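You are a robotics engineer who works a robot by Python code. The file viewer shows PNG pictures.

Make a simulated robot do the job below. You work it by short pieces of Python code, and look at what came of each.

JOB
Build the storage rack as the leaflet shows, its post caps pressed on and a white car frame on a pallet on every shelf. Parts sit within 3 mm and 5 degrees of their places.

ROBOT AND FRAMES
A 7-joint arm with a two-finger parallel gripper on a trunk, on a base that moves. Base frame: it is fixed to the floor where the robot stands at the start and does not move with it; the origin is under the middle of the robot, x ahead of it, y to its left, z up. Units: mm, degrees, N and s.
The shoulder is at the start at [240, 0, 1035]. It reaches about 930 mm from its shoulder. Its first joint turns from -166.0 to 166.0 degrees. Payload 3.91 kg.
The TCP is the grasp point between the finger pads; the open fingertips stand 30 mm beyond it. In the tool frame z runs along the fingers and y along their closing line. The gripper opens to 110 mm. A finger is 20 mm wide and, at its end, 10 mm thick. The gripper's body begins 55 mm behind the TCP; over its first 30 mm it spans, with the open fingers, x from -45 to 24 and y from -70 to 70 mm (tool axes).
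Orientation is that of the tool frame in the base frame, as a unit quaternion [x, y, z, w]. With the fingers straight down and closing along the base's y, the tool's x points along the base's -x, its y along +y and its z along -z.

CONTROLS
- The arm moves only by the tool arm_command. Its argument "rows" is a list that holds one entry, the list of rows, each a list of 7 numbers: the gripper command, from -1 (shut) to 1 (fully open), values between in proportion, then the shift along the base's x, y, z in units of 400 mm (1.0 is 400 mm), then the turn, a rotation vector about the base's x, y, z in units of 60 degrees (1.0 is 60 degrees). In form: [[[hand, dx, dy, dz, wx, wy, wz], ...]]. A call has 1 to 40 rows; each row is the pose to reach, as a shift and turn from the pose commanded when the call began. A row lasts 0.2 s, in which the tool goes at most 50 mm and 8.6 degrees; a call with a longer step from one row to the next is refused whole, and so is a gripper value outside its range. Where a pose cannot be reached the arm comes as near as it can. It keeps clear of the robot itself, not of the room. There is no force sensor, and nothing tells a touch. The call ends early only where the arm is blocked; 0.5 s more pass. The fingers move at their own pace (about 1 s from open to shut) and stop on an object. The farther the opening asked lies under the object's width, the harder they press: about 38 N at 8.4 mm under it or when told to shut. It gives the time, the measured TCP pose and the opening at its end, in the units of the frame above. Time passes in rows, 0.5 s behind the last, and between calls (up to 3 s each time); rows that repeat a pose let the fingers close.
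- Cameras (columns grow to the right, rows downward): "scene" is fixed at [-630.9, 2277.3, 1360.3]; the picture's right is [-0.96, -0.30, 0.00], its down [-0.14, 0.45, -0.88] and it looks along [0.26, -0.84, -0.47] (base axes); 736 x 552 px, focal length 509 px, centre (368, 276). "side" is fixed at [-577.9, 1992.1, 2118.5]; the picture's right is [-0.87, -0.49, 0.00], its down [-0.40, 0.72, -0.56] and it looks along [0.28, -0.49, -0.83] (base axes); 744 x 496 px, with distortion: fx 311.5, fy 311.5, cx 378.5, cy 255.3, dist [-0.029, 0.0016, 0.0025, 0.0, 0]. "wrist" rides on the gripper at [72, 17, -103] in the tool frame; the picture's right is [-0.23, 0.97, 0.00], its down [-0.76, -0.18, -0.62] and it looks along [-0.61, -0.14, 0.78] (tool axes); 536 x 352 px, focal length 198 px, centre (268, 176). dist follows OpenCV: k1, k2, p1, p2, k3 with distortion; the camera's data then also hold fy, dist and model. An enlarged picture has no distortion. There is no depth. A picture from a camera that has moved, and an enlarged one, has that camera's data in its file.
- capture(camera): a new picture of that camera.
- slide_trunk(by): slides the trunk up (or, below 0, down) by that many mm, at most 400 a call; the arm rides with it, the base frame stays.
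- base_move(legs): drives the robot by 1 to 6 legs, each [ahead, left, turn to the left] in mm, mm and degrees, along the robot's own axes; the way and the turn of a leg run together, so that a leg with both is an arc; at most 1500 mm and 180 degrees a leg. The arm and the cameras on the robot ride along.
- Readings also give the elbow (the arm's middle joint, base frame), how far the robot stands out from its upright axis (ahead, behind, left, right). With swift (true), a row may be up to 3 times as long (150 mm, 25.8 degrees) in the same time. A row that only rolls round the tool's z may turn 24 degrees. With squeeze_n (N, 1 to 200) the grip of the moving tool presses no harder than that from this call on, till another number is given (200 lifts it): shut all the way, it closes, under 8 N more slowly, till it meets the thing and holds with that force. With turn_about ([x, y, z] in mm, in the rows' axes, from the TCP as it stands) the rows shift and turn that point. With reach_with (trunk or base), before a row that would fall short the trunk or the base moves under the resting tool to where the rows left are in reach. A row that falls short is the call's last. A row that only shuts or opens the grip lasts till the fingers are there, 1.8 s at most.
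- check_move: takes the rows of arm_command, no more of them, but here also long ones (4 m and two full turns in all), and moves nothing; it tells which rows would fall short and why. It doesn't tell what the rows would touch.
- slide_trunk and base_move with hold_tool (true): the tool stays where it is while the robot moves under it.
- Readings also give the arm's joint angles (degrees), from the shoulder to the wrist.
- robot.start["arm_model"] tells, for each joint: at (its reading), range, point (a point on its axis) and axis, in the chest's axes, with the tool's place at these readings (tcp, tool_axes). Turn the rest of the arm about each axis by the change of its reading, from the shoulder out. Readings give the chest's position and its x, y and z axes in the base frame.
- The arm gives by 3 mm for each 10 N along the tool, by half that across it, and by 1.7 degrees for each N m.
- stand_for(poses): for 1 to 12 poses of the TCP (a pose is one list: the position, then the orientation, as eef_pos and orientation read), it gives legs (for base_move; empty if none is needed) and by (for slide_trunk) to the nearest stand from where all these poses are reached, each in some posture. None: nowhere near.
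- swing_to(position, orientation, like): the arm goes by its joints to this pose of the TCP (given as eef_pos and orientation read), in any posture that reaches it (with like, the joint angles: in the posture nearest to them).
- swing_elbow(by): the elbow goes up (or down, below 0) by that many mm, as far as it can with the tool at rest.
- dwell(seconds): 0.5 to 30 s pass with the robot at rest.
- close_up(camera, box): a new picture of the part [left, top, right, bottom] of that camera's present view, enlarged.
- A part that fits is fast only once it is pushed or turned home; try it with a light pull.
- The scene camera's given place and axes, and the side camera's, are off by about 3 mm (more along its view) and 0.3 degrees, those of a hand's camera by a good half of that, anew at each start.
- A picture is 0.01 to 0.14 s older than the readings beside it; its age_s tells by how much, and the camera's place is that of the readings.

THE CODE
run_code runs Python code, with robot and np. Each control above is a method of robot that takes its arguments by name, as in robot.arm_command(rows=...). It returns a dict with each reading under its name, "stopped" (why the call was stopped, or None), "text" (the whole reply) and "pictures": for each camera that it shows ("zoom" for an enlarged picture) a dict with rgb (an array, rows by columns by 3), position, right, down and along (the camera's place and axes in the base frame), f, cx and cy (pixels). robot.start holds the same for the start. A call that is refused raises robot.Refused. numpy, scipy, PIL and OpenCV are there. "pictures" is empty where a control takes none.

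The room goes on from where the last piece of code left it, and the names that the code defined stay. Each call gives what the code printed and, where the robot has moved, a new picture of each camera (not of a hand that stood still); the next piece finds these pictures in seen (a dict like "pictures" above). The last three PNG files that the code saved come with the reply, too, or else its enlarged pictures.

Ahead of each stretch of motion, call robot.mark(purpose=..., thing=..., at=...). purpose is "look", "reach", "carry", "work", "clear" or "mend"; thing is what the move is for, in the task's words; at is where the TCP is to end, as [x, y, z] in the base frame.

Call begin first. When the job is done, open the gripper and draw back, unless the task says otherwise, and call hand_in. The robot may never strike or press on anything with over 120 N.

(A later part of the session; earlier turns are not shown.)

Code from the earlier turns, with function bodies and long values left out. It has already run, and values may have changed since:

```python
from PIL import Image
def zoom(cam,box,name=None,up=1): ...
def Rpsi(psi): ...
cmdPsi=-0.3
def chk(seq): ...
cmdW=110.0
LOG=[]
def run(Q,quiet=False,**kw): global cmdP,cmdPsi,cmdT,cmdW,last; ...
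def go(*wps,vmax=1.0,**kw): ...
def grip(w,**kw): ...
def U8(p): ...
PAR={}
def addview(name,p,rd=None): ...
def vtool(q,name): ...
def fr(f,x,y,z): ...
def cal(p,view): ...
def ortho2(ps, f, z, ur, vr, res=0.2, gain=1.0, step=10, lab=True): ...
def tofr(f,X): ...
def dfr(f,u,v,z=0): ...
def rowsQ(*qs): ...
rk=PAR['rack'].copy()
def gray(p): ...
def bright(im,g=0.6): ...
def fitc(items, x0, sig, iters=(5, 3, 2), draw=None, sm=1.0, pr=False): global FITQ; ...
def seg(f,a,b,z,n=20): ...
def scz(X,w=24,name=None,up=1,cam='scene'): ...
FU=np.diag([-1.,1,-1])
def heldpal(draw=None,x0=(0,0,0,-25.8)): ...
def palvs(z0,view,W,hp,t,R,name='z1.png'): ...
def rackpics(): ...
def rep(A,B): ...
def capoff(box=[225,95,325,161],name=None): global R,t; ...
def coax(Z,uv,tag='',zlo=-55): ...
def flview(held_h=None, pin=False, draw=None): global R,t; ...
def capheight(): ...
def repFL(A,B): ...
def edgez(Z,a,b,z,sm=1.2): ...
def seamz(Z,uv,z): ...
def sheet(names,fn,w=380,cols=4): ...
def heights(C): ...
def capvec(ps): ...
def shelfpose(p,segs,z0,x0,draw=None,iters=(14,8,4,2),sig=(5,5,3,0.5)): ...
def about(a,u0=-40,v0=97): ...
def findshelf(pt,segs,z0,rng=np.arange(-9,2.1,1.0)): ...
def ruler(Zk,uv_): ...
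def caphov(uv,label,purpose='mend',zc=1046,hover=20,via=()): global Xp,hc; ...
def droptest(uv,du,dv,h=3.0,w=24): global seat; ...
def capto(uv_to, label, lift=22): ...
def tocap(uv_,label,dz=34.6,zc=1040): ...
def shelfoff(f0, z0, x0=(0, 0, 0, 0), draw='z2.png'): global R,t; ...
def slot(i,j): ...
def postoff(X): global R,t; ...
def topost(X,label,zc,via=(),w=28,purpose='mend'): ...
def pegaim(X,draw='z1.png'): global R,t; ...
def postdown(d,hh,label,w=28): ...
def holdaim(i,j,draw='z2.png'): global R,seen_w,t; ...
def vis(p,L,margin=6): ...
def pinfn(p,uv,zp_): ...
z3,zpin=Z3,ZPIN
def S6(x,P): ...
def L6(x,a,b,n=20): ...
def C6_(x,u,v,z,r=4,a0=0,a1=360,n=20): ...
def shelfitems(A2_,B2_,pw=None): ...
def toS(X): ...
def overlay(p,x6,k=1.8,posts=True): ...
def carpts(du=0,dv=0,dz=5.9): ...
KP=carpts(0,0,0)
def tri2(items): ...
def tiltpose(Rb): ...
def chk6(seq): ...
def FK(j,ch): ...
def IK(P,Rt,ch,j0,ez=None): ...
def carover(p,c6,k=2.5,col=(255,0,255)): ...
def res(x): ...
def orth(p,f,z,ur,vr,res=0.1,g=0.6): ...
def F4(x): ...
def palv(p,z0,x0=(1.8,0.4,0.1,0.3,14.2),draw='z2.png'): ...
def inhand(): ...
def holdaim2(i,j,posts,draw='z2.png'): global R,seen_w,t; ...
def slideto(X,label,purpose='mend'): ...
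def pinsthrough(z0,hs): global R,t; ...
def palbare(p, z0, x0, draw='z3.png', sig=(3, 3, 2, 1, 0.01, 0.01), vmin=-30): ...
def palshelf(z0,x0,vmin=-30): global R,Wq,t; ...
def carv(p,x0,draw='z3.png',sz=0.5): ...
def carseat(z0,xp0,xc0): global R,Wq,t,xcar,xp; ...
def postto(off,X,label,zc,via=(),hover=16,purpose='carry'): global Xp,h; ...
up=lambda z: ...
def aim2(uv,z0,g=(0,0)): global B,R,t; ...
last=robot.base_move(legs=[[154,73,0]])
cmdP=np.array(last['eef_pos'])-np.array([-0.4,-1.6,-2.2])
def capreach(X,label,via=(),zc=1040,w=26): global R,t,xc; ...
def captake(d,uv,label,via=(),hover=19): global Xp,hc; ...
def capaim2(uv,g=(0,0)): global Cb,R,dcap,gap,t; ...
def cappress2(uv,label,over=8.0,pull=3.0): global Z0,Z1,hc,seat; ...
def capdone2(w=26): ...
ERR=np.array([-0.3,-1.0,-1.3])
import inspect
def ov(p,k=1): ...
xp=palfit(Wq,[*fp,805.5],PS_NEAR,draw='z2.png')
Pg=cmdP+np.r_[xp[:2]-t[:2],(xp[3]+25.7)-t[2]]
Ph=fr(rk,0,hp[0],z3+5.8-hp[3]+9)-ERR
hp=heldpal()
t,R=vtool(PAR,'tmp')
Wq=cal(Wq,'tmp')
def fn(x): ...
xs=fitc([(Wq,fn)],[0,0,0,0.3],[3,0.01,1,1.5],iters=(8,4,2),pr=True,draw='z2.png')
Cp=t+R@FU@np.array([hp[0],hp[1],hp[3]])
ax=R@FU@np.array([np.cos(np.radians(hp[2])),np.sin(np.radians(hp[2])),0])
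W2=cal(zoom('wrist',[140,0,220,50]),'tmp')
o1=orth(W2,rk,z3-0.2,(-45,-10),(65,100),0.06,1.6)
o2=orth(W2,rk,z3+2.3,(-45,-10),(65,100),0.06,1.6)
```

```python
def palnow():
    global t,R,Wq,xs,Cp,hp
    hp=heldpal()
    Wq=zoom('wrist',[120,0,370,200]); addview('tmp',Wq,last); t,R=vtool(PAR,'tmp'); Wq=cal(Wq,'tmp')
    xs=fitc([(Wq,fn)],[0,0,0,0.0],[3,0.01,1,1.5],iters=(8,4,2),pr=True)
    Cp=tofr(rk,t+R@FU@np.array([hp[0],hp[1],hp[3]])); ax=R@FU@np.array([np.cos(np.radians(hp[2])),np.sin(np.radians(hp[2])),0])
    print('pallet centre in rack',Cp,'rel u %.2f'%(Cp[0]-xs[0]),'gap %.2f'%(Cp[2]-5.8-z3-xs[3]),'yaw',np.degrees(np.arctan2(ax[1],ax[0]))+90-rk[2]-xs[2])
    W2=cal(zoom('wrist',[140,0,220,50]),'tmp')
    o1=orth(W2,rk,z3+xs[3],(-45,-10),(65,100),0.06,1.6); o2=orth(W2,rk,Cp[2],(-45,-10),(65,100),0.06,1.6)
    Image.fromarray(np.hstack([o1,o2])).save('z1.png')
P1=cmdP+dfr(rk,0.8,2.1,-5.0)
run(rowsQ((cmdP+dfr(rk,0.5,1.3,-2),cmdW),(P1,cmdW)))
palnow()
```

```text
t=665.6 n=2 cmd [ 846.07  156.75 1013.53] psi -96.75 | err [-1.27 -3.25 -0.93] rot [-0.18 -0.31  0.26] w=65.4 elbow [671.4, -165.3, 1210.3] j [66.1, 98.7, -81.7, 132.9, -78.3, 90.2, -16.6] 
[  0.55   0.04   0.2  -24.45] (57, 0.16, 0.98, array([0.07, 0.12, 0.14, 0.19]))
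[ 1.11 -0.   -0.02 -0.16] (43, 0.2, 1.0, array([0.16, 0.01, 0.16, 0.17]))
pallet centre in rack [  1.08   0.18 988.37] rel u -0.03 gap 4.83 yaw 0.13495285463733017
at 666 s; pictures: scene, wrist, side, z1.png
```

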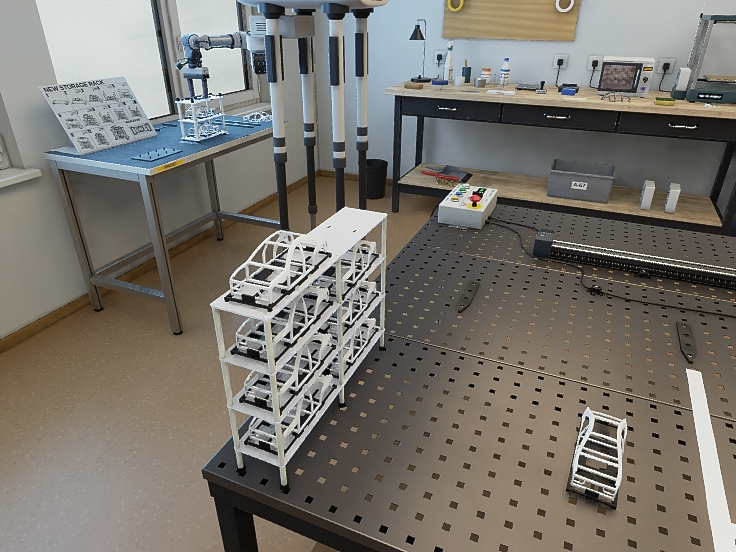

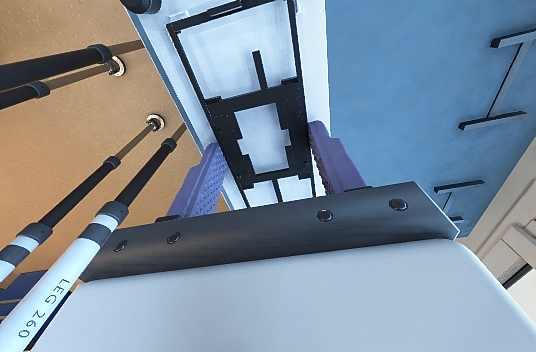

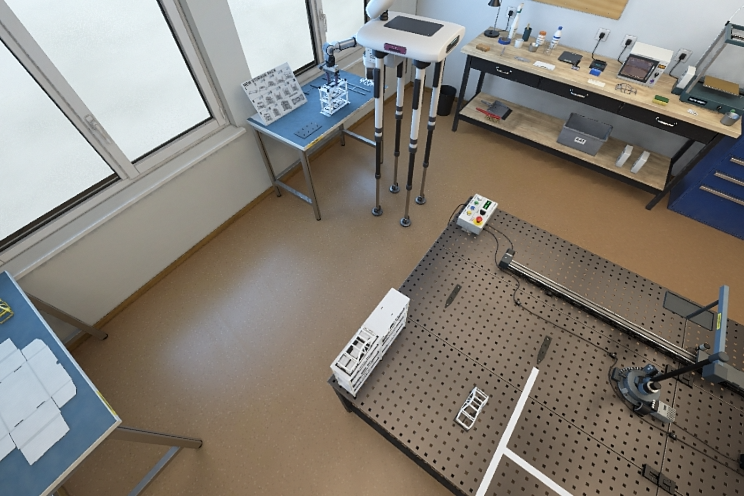

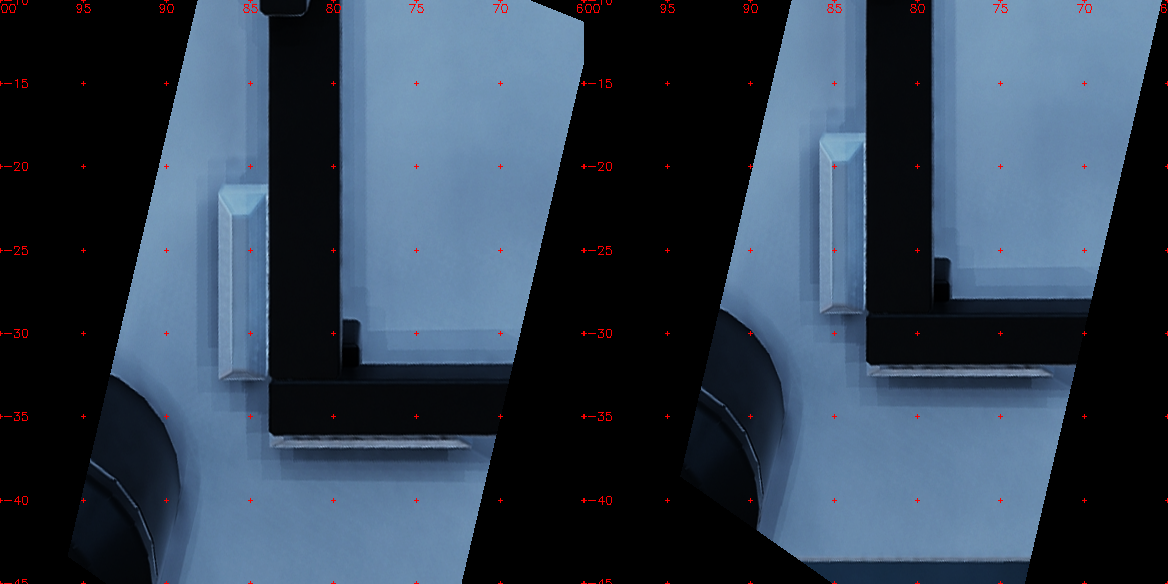

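```python
P1=cmdP.copy()
run(rowsQ((P1+dfr(rk,0,-0.1,-2),cmdW),(P1+dfr(rk,0,-0.2,-3.8),cmdW),(P1+dfr(rk,0,-0.2,-5.0),cmdW)))
palnow()
A=scz(fr(rk,0,60,z3+3),30); B=scz(fr(rk,-30,-60,z3+3),30); Image.fromarray(bright(np.hstack([U8(A),U8(B)]),0.8)).save('z2.png')
print(PAR['carC'],PAR['carB'],PAR['carA'])
```

```text
t=666.3 n=3 cmd [ 846.05  156.55 1008.53] psi -96.75 | err [-0.45 -2.25  1.57] rot [-0.1  -0.4   0.26] w=65.4 elbow [669.9, -164.3, 1209.4] j [66.1, 98.5, -82.3, 133.0, -79.0, 89.9, -16.4] 
[  0.54   0.01   0.15 -24.47] (57, 0.15, 0.98, array([0.07, 0.11, 0.14, 0.18]))
[0.39 0.   0.07 0.17] (42, 0.15, 1.0, array([0.16, 0.01, 0.15, 0.16]))
pallet centre in rack [  0.36  -0.02 984.95] rel u -0.03 gap 1.07 yaw 0.01128891245292786
[ 801.22 -294.72   86.43] [ 987.72 -306.76   83.09] [1026.87  238.89  -13.92]
at 666 s; pictures: scene, wrist, side, z1.png, z2.png
```

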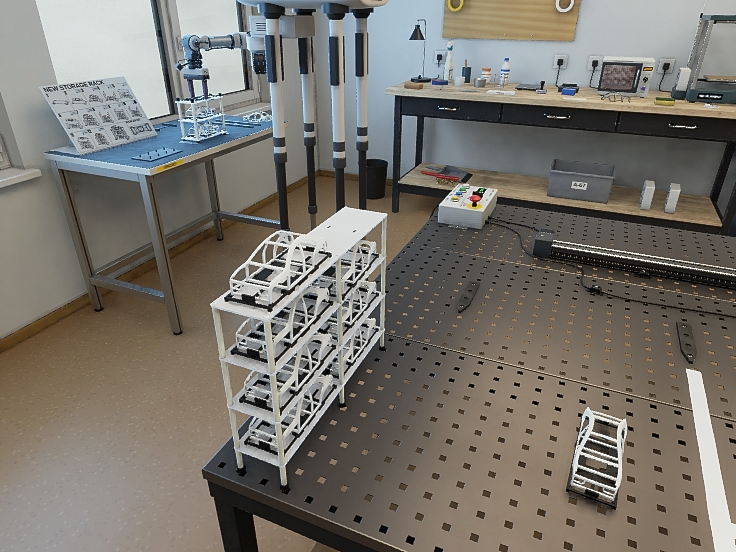

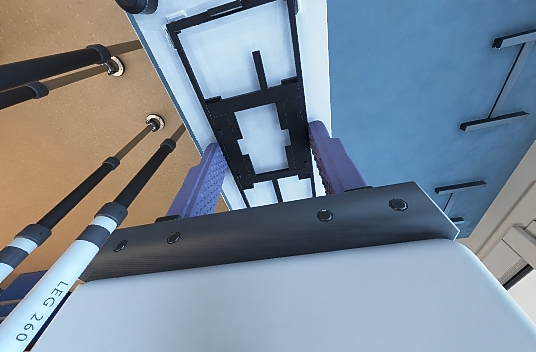

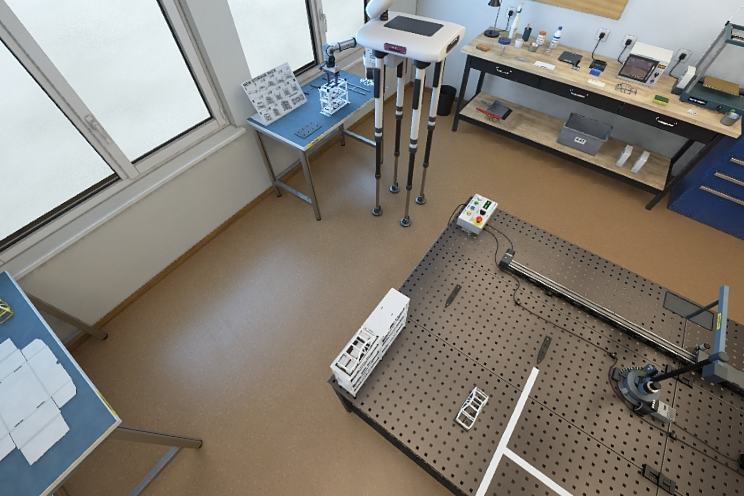

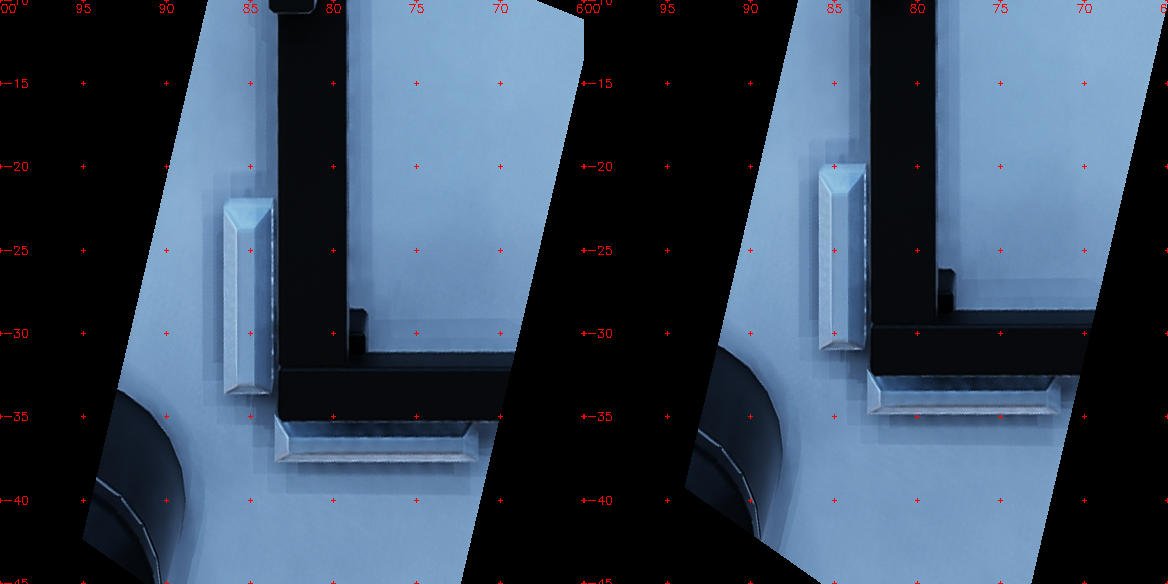

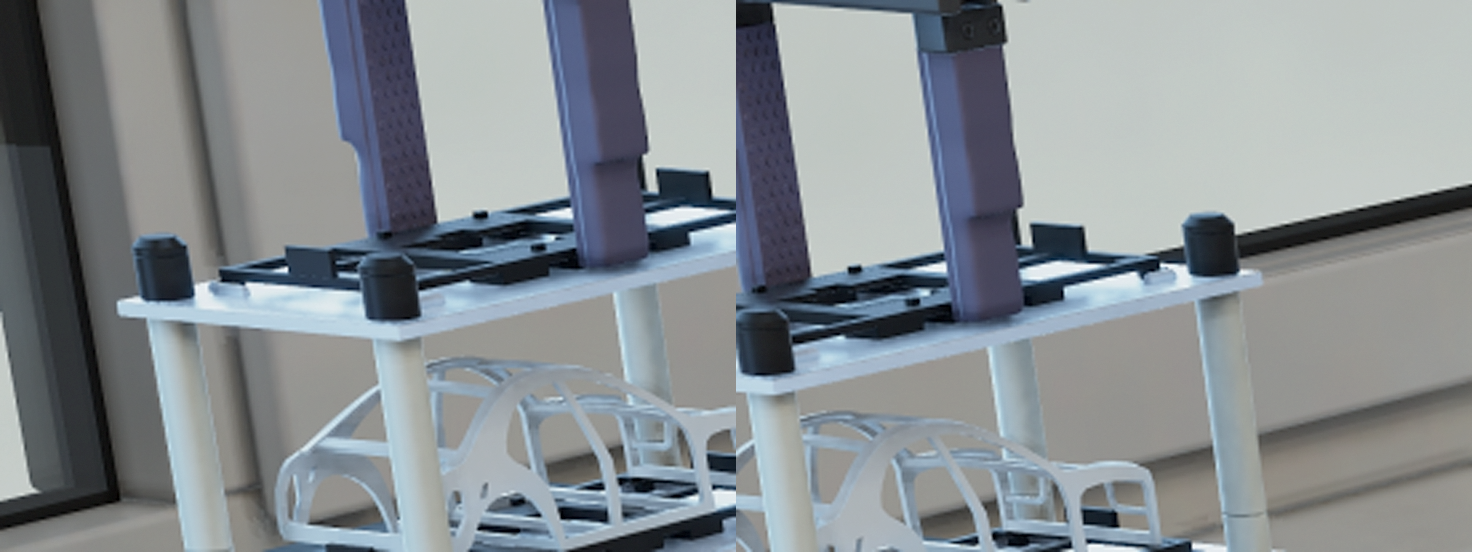

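```python
robot.mark(purpose='clear',thing='pallet',at=[float(cmdP[0]),float(cmdP[1]),1050.0])
grip(80)
palnow()
xq,xs_=palshelf(z3,[0.3,0,0,0.3,0,0])
A2=scz(fr(rk,0,60,z3+3),30); B2=scz(fr(rk,-30,-60,z3+3),30); Image.fromarray(bright(np.hstack([U8(A2),U8(B2)]),0.8)).save('z2.png')
```

```text
t=667.1 n=1 cmd [ 846.05  156.55 1008.53] psi -96.75 | err [-1.45 -1.95  0.67] rot [-0.34 -0.3   0.26] w=79.9 elbow [671.6, -164.6, 1205.7] j [65.9, 98.4, -82.4, 132.8, -79.0, 89.8, -16.4] 
[  0.82  -0.96   0.16 -23.93] (57, 0.18, 1.0, array([0.07, 0.11, 0.13, 0.18]))
[-1.95 -0.    0.09  0.26] (42, 0.18, 1.0, array([0.16, 0.01, 0.16, 0.16]))
pallet centre in rack [ -0.82   0.8  984.91] rel u 1.13 gap 0.95 yaw -0.005269302455654795
[-1.92 -0.    0.13  0.27] (43, 0.21, 0.95, array([0.19, 0.01, 0.18, 0.17]))
[-0.97  0.49  0.05  0.82  0.01 -0.  ] (131, 0.19, 0.92, array([0.09, 0.05, 0.08, 0.38, 0.02, 0.01]))
pallet vs shelf u 0.96, v (rack) 0.49 yaw -0.08 dz 0.82
at 667 s; pictures: scene, wrist, side, z1.png, z3.png, z2.png
```

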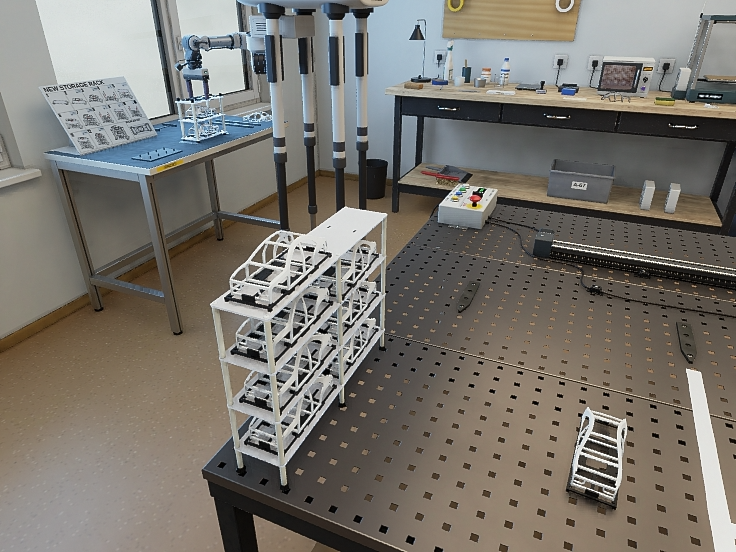

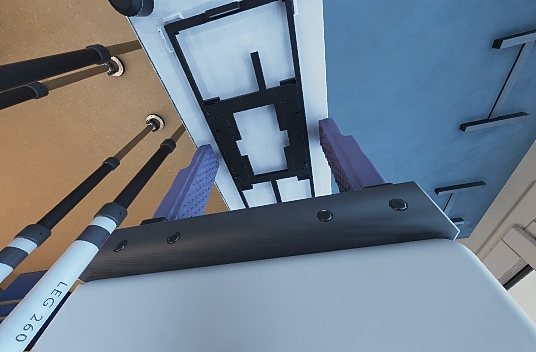

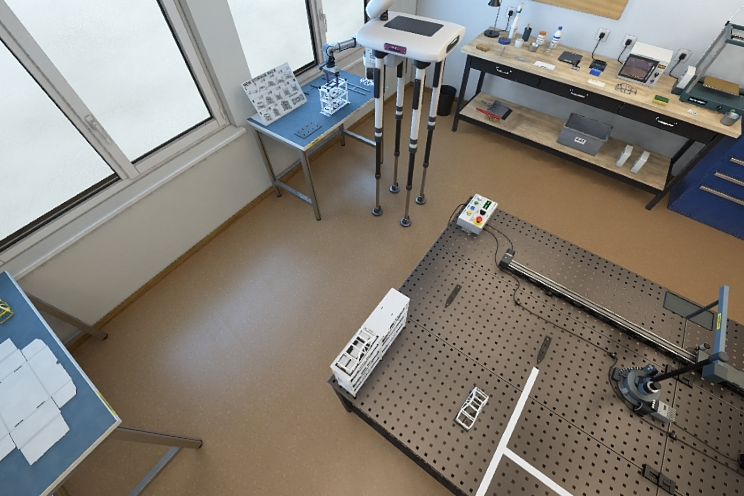

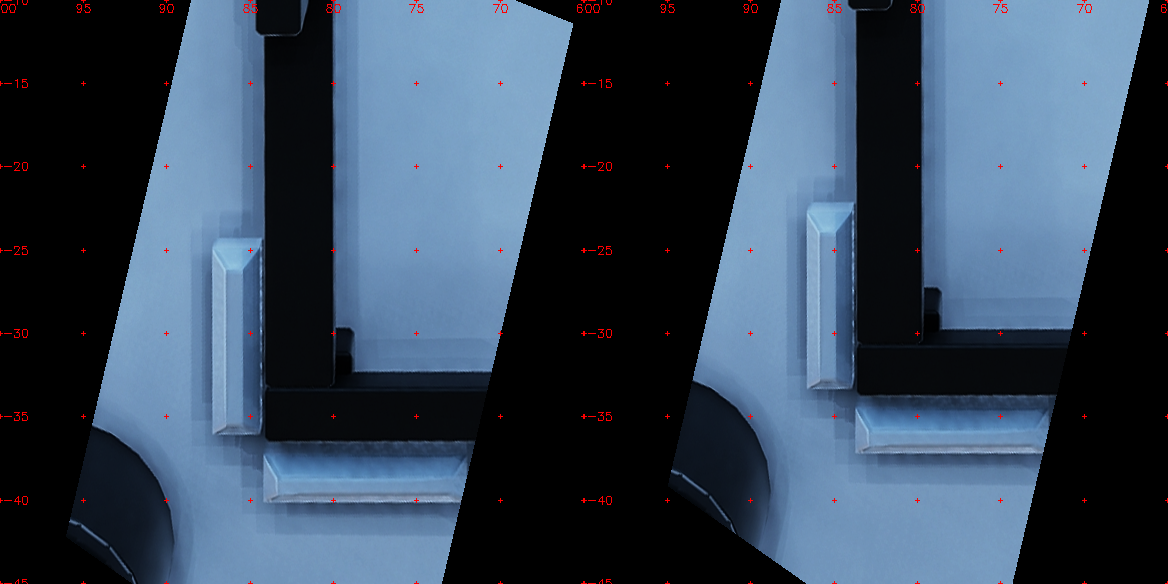

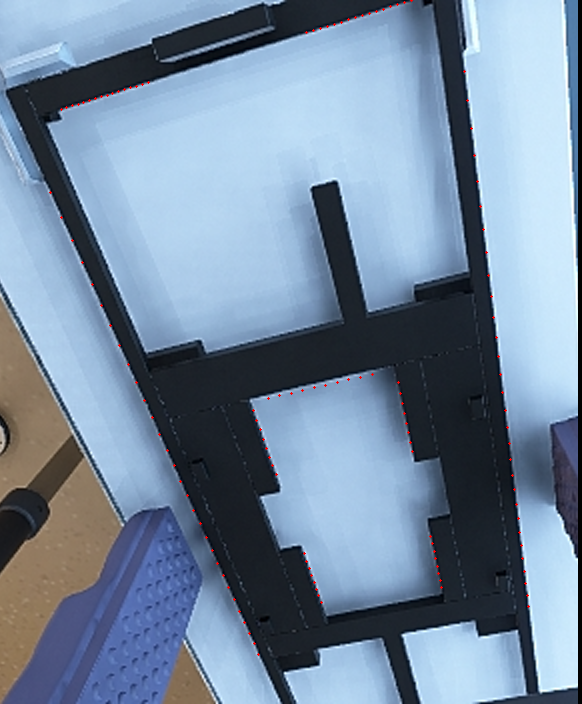

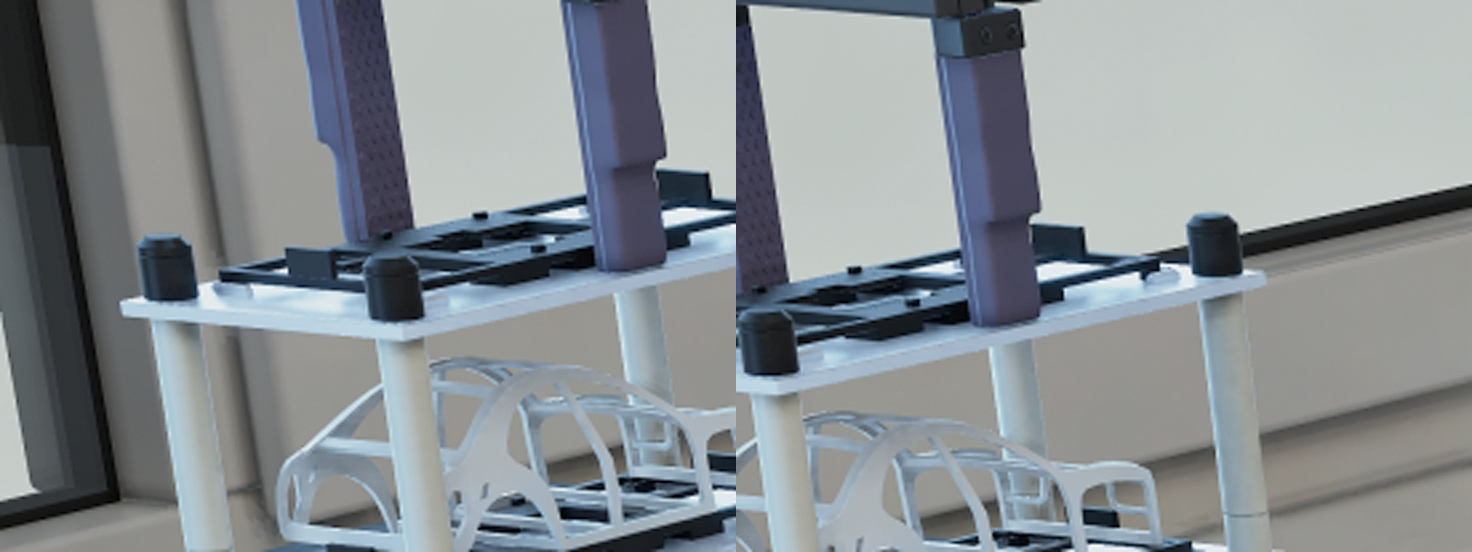

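```python
cC=np.array(PAR['carC']); 
A=scz(fr(cC,0,0,820),40); B=scz(fr(cC,0,0,820),40,cam='side')
c6=np.r_[cC[:2],800.2,0,0,cC[2]]
print(KP)
Pg=fr(cC,0,22,832.2); print(Pg)
seq=[(np.r_[cmdP[:2],1050],-96.75),(np.array([830,-40,1050.]),-60),(np.r_[Pg[:2],930],-3.6),(Pg,-3.6),(np.r_[Pg[:2],950],-3.6),(np.array([810,-100,1060.]),-50),(fr(rk,0,26.3,1060),-96.4)]
print(chk(seq))
Image.fromarray(np.hstack([bright(U8(A),0.9),np.pad(bright(U8(B),0.9),((0,U8(A).shape[0]-U8(B).shape[0]),(0,0),(0,0)))])).save('z1.png')
for l in LOG[-200:]:
    if abs(l[1]+5)<25: print(l[0],l[1],l[2]-l[0],l[3],l[4])
```

```text
{'fbN': array([-29.25, -77.7 ,  -0.09]), 'fbF': array([ 29.25, -77.7 ,  -0.09]), 'sfN': array([-31.68, -40.  ,  -0.11]), 'sfF': array([ 31.68, -40.  ,  -0.11]), 'srN': array([-31.8 ,  26.21,  -0.01]), 'srF': array([31.8 , 26.21, -0.01]), 'kneeN': array([-30.29,   3.6 ,  29.  ]), 'kneeF': array([30.29,  3.6 , 29.  ]), 'rtN': array([-27.8 ,  73.46,  19.86]), 'rtF': array([27.8 , 73.46, 19.86]), 'ftN': array([-28.51, -78.4 ,  20.29]), 'ftF': array([ 28.51, -78.4 ,  20.29])}
[ 779.27 -293.35  832.2 ]
would fall short: row 3, 4, 5 (row 3: joint 7 at its end (1 is at the shoulder); short by 38.0 mm and 8.0 degrees; another posture of the arm reaches the last pose; with reach_with the robot looks for a place from which the rows are in reach)
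[ 870.16 -161.19  844.7 ] -6.4 [-0.66 -1.31 -1.9 ] [-0.01 -0.11  0.33] 0.2
at 667 s; pictures: scene, wrist, side, z1.png
```

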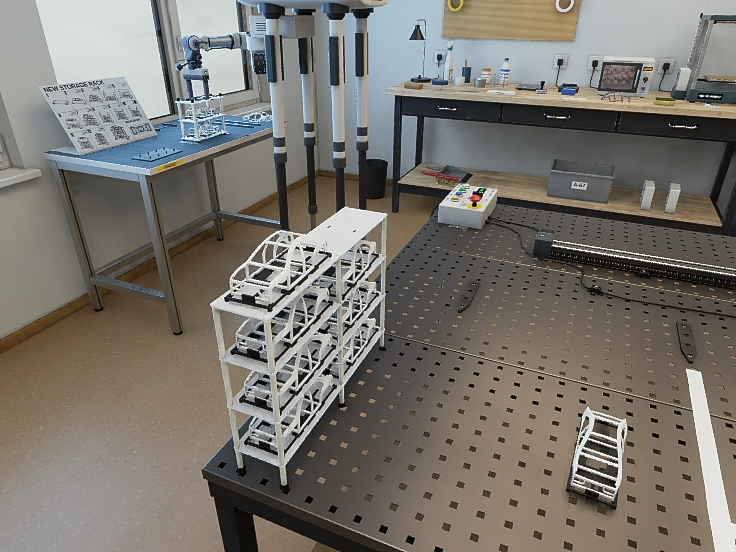

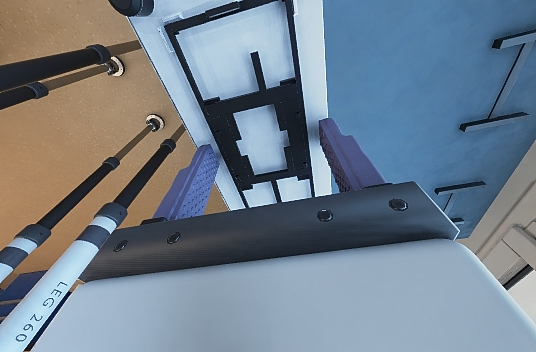

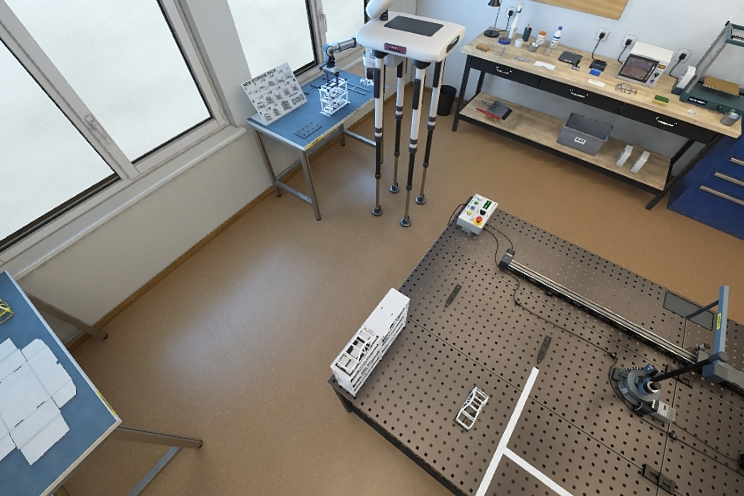

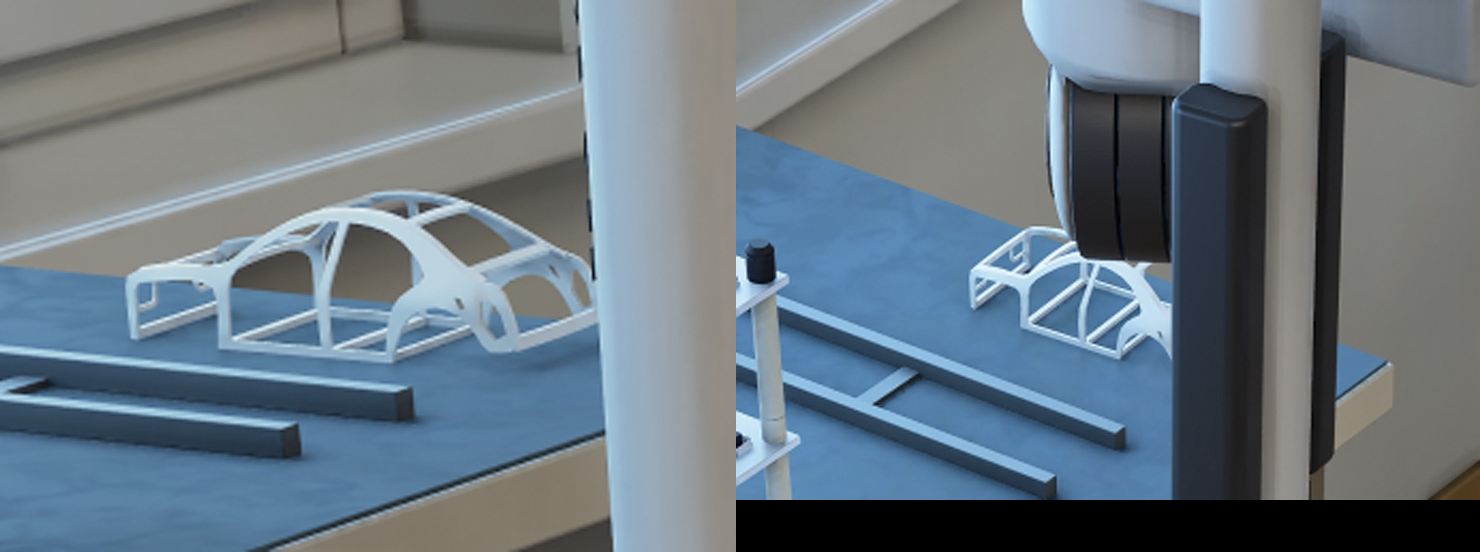

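```python
ch=np.array(last['chest position']); j0=np.array(last['joint angles'])
def track(P1,psi1,ch,ez,P0=None,psi0=None,j=None):
    j=j0.copy() if j is None else j; P0=cmdP if P0 is None else P0; psi0=cmdPsi if psi0 is None else psi0
    for k in np.linspace(0,1,8)[1:]:
        j,e,pts=IK(P0+(P1-P0)*k,Rpsi(psi0+(psi1-psi0)*k),ch,j,1205+(ez-1205)*k)
    return np.round(j),round(e,1),np.round(pts[3])
for dy in (0,-100,-150,-200):
    for ez in (1050,1100,1150,1200,1250):
        print(dy,ez,*track(Pg,-3.6,ch+[0,dy,0],ez))
print(robot.stand_for(poses=[list(map(float,np.r_[Pg,Rpsi(-3.6).as_quat()])),list(map(float,np.r_[fr(rk,0,26.3,1020),Rpsi(-96.4).as_quat()]))])['text'])
print(chk([(np.r_[cmdP[:2],1050],-96.75),(np.array([830,-40,1050.]),-140),(np.r_[cC[:2],930],-183.6),(np.r_[cC[:2],832],-183.6),(np.r_[cC[:2],950],-183.6),(np.array([810,-100,1060.]),-230),(fr(rk,0,2,1060),-276.4),(fr(rk,0,2,1015),-276.4)]))
```

```text
0 1050 [ 100.  101. -117.  101.  -90.   62. -172.] 17.9 [ 464. -208. 1201.]
0 1100 [ 100.  101. -117.  101.  -90.   62. -172.] 17.9 [ 464. -207. 1201.]
0 1150 [ 100.  101. -117.  101.  -90.   61. -172.] 17.9 [ 465. -207. 1202.]
0 1200 [ 100.  101. -117.  101.  -90.   61. -172.] 18.0 [ 465. -207. 1203.]
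0 1250 [ 100.  101. -117.  101.  -90.   61. -172.] 18.0 [ 465. -207. 1204.]
-100 1050 [ 109.   75.  -97.  113. -107.   90. -172.] 0.0 [ 418. -289. 1050.]
-100 1100 [ 107.   83. -103.  113. -101.   81. -170.] 0.0 [ 423. -301. 1100.]
-100 1150 [ 105.   92. -108.  113.  -96.   72. -168.] 0.0 [ 436. -307. 1150.]
-100 1200 [ 102.  100. -115.  113.  -90.   63. -168.] 0.0 [ 457. -307. 1200.]
-100 1250 [  97.  109. -123.  113.  -83.   53. -169.] 0.0 [ 487. -298. 1250.]
-150 1050 [ 108.   75.  -99.  120. -108.   90. -164.] 0.0 [ 421. -340. 1050.]
-150 1100 [ 107.   83. -104.  120. -103.   81. -161.] 0.0 [ 428. -352. 1100.]
-150 1150 [ 104.   92. -109.  120.  -98.   73. -160.] 0.0 [ 442. -358. 1150.]
-150 1200 [ 101.  100. -115.  120.  -93.   63. -159.] 0.0 [ 463. -358. 1200.]
-150 1250 [  96.  109. -122.  120.  -88.   54. -159.] 0.0 [ 492. -349. 1250.]
-200 1050 [ 107.   75. -102.  126. -109.   90. -155.] 0.0 [ 432. -392. 1050.]
-200 1100 [ 104.   83. -106.  126. -105.   81. -153.] 0.0 [ 441. -405. 1100.]
-200 1150 [ 102.   92. -110.  126. -101.   73. -151.] 0.0 [ 456. -410. 1150.]
-200 1200 [  98.  100. -115.  126.  -96.   64. -149.] 0.0 [ 478. -409. 1200.]
-200 1250 [  93.  109. -121.  126.  -92.   54. -148.] 0.0 [ 506. -398. 1250.]
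legs: []
by: 0.0
every row is in reach
at 667 s; pictures: scene, wrist, side
```

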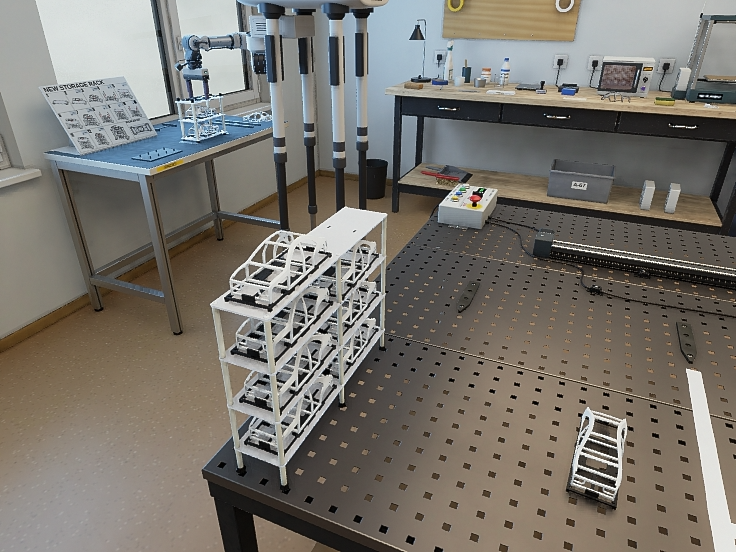

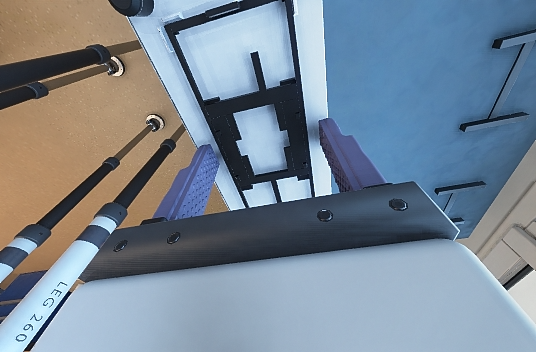

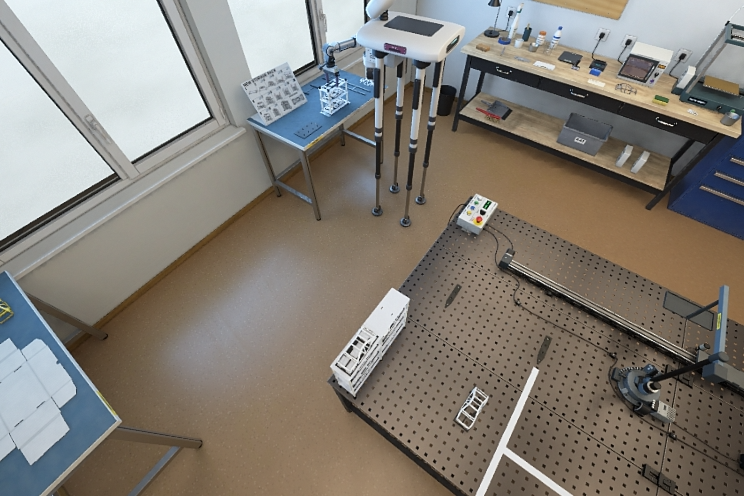

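```python
c6=np.r_[cC[:2],800.2,0,0,cC[2]]
Image.fromarray(carover(A,c6,2.0)[250:850]).save('z1.png'); Image.fromarray(carover(B,c6,2.0)[350:850,300:1100]).save('z2.png')
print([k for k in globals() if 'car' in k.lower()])
for l in LOG:
    if l[1]<-260: print(l[0],l[1],l[2]-l[0],l[3],l[4])
```

```text
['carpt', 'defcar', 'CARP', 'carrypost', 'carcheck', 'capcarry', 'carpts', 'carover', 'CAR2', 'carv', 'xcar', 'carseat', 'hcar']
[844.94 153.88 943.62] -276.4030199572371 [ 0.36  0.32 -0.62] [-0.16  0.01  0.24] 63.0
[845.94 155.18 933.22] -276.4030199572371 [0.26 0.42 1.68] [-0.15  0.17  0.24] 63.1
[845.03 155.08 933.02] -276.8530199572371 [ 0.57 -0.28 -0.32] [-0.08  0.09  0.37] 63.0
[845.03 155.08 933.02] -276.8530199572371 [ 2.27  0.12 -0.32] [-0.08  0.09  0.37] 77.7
at 667 s; pictures: z1.png, z2.png
```

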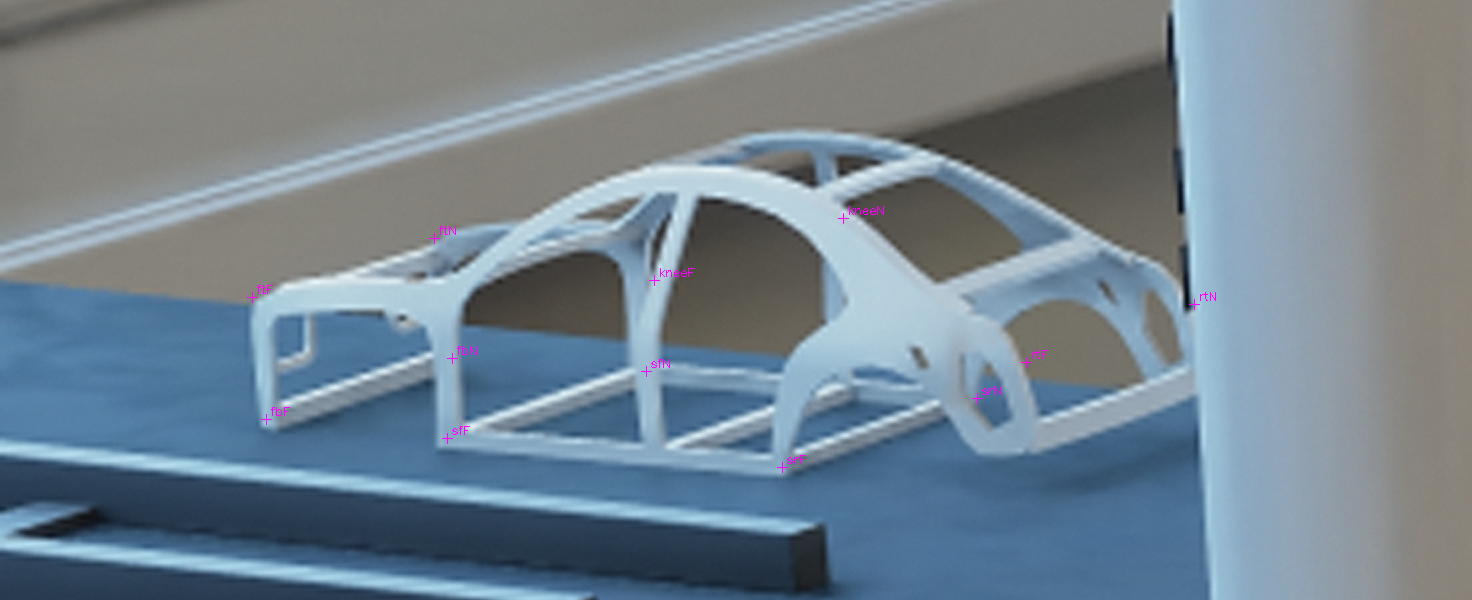

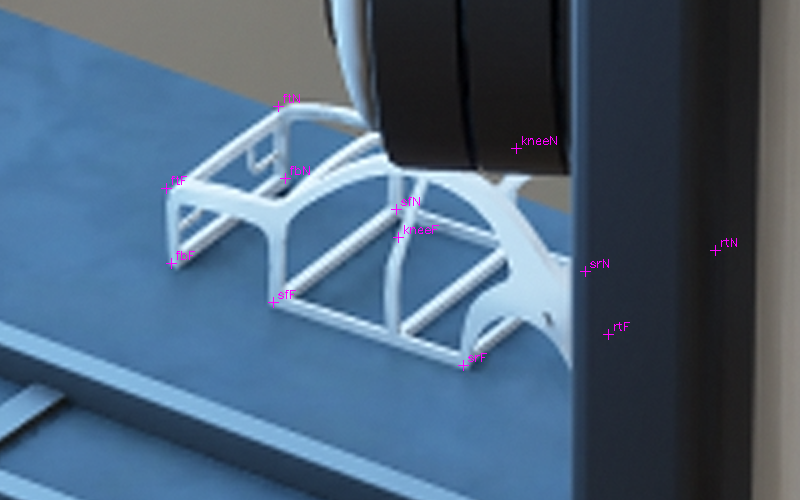

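```python
Pc=fr(cC,0,-2.3,831.4)
robot.mark(purpose='reach',thing='white car frame for the top shelf',at=list(map(float,Pc)))
E=np.array([-0.3,-1.0,-1.0])
go(dict(P=cmdP+[0,0,10],v=0.25,r=3),dict(P=np.r_[cmdP[:2],1054],v=0.6,r=14),dict(P=[825,-70,1054],psi=-145,w=84,r=90),dict(P=np.r_[Pc[:2]-E[:2],905],psi=-183.9,r=20),dict(P=np.r_[Pc[:2]-E[:2],840],v=0.35))
Wq=zoom('wrist',[165,0,365,200],'z1.png',2); addview('tmp',Wq,last); t,R=vtool(PAR,'tmp'); Wq=cal(Wq,'tmp'); print(t)
Image.fromarray(ortho2([Wq],cC,802.7,(-45,45),(-90,80),0.12)).save('z2.png')
print('shelf',shelfoff) 
```

```text
t=671.1 n=18 cmd [ 803.82 -293.86  840.  ] psi -183.90 | err [-0.12 -0.24 -2.1 ] rot [-0.33  0.36  0.23] w=84.4 elbow [458.7, -207.3, 1109.8] j [101.3, 84.4, -100.3, 92.5, -96.5, 80.3, -4.5] 
[ 803.16 -294.35  837.59]
shelf <function shelfoff at 0x7fa563c3aac0>
at 671 s; pictures: scene, wrist, side, z1.png, z2.png
```

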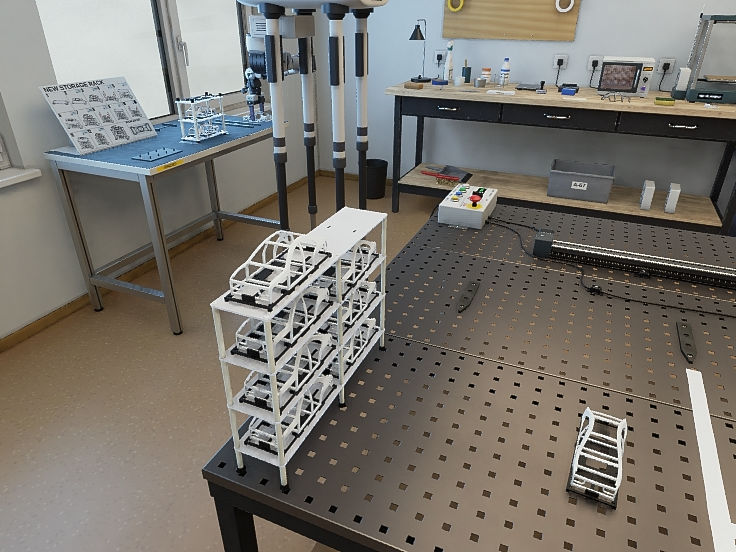

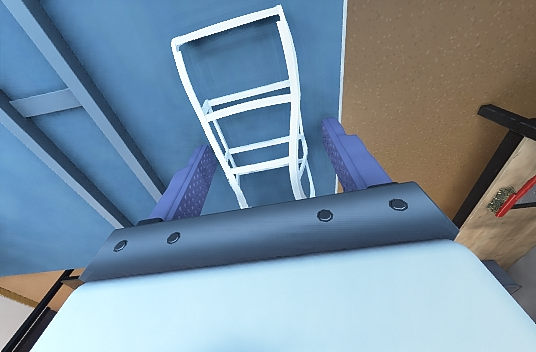

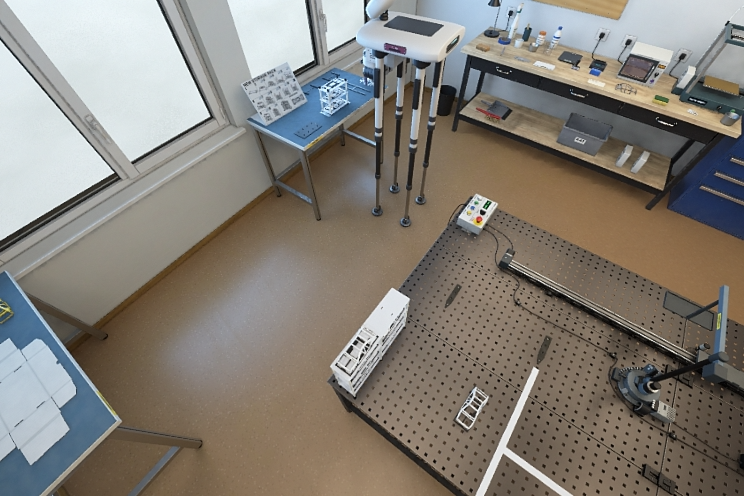

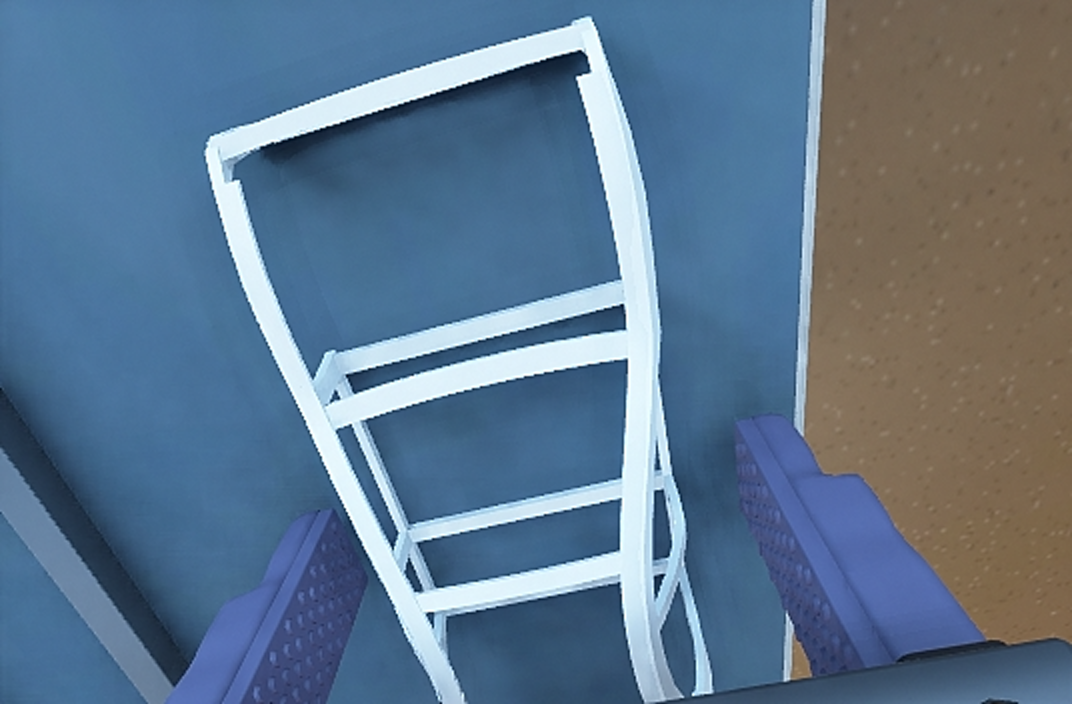

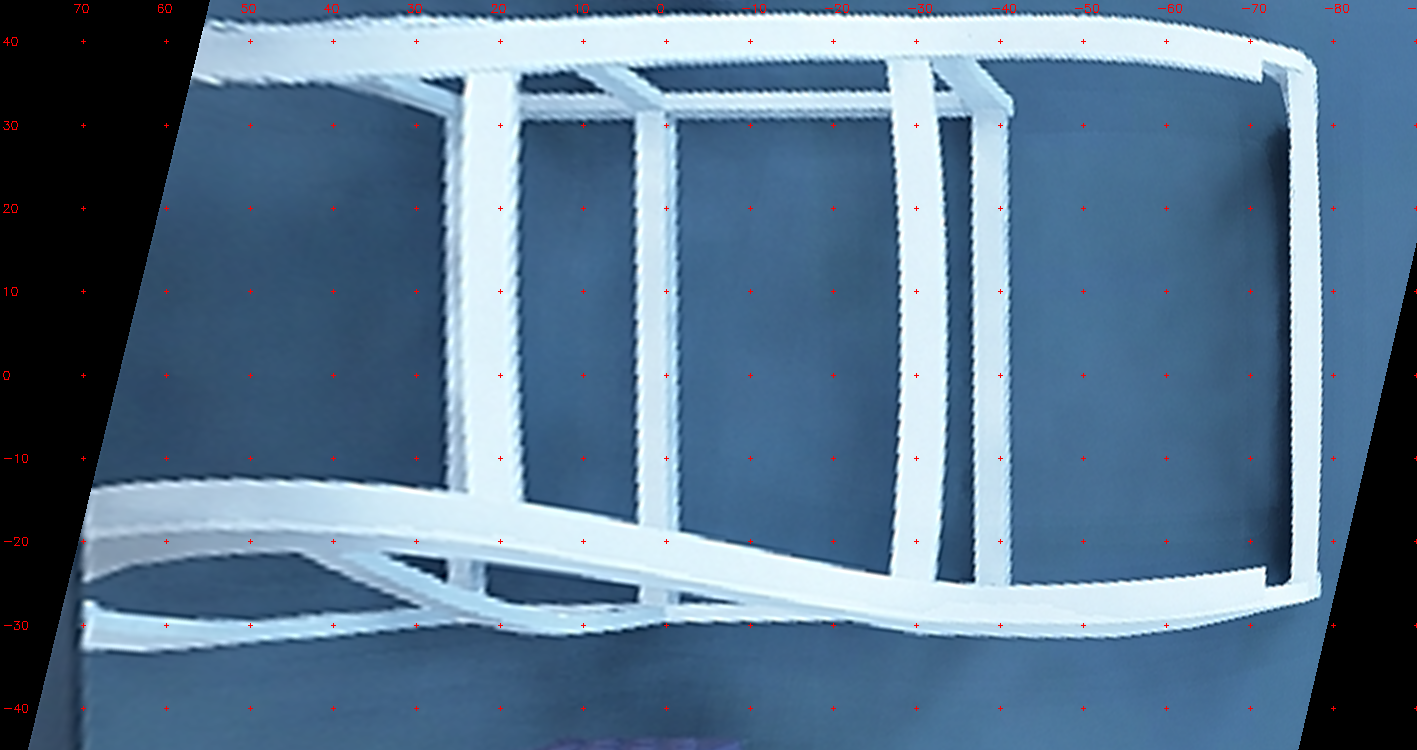

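```python
def carsegs(f,z):
    return [seg(f,(31.7,-4),(31.7,-25),z+2.5,14),seg(f,(29.55,-4),(29.55,-25),z,14),seg(f,(29.55,6),(29.55,15),z,8),seg(f,(31.7,9),(31.7,15),z+2.5,5),
            seg(f,(-31.7,-3),(-31.7,-17),z+2.5,14),seg(f,(-29.55,-3),(-29.55,-7),z+2.5,5),
            seg(f,(-12,26.4),(25,26.4),z+2.5,14),seg(f,(-22,-40),(25,-40),z,14),seg(f,(-22,-36.8),(25,-36.8),z+2.5,14)]
def carf(p,f0,z0,draw='z3.png',sz=1.5):
    x=fitc([(p,lambda x:carsegs(x[:3],x[3]))],[*f0,z0],[2,2,1,sz],iters=(6,4,2),draw=draw,pr=True); return x
W3=cal(zoom('wrist',[195,65,335,180]),'tmp')
xcC=carf(W3,np.r_[fr(cC,2.15,0,0)[:2],cC[2]],800.5)
print(tofr(xcC[:3],t),t[2]-xcC[3], np.degrees(np.arctan2(*(R@FU@[1,0,0])[[1,0]])))
Image.fromarray(orth(W3,xcC[:3],xcC[3]+2.5,(-40,40),(-50,35),0.08,1.3)).save('z2.png')
```

```text
[ 801.47 -292.65   86.79  800.29] (102, 0.19, 0.85, array([0.09, 0.06, 0.15, 0.15]))
[ -1.6   -1.78 837.59] 37.30663143927552 176.36608196662024
at 671 s; pictures: z3.png, z2.png
```

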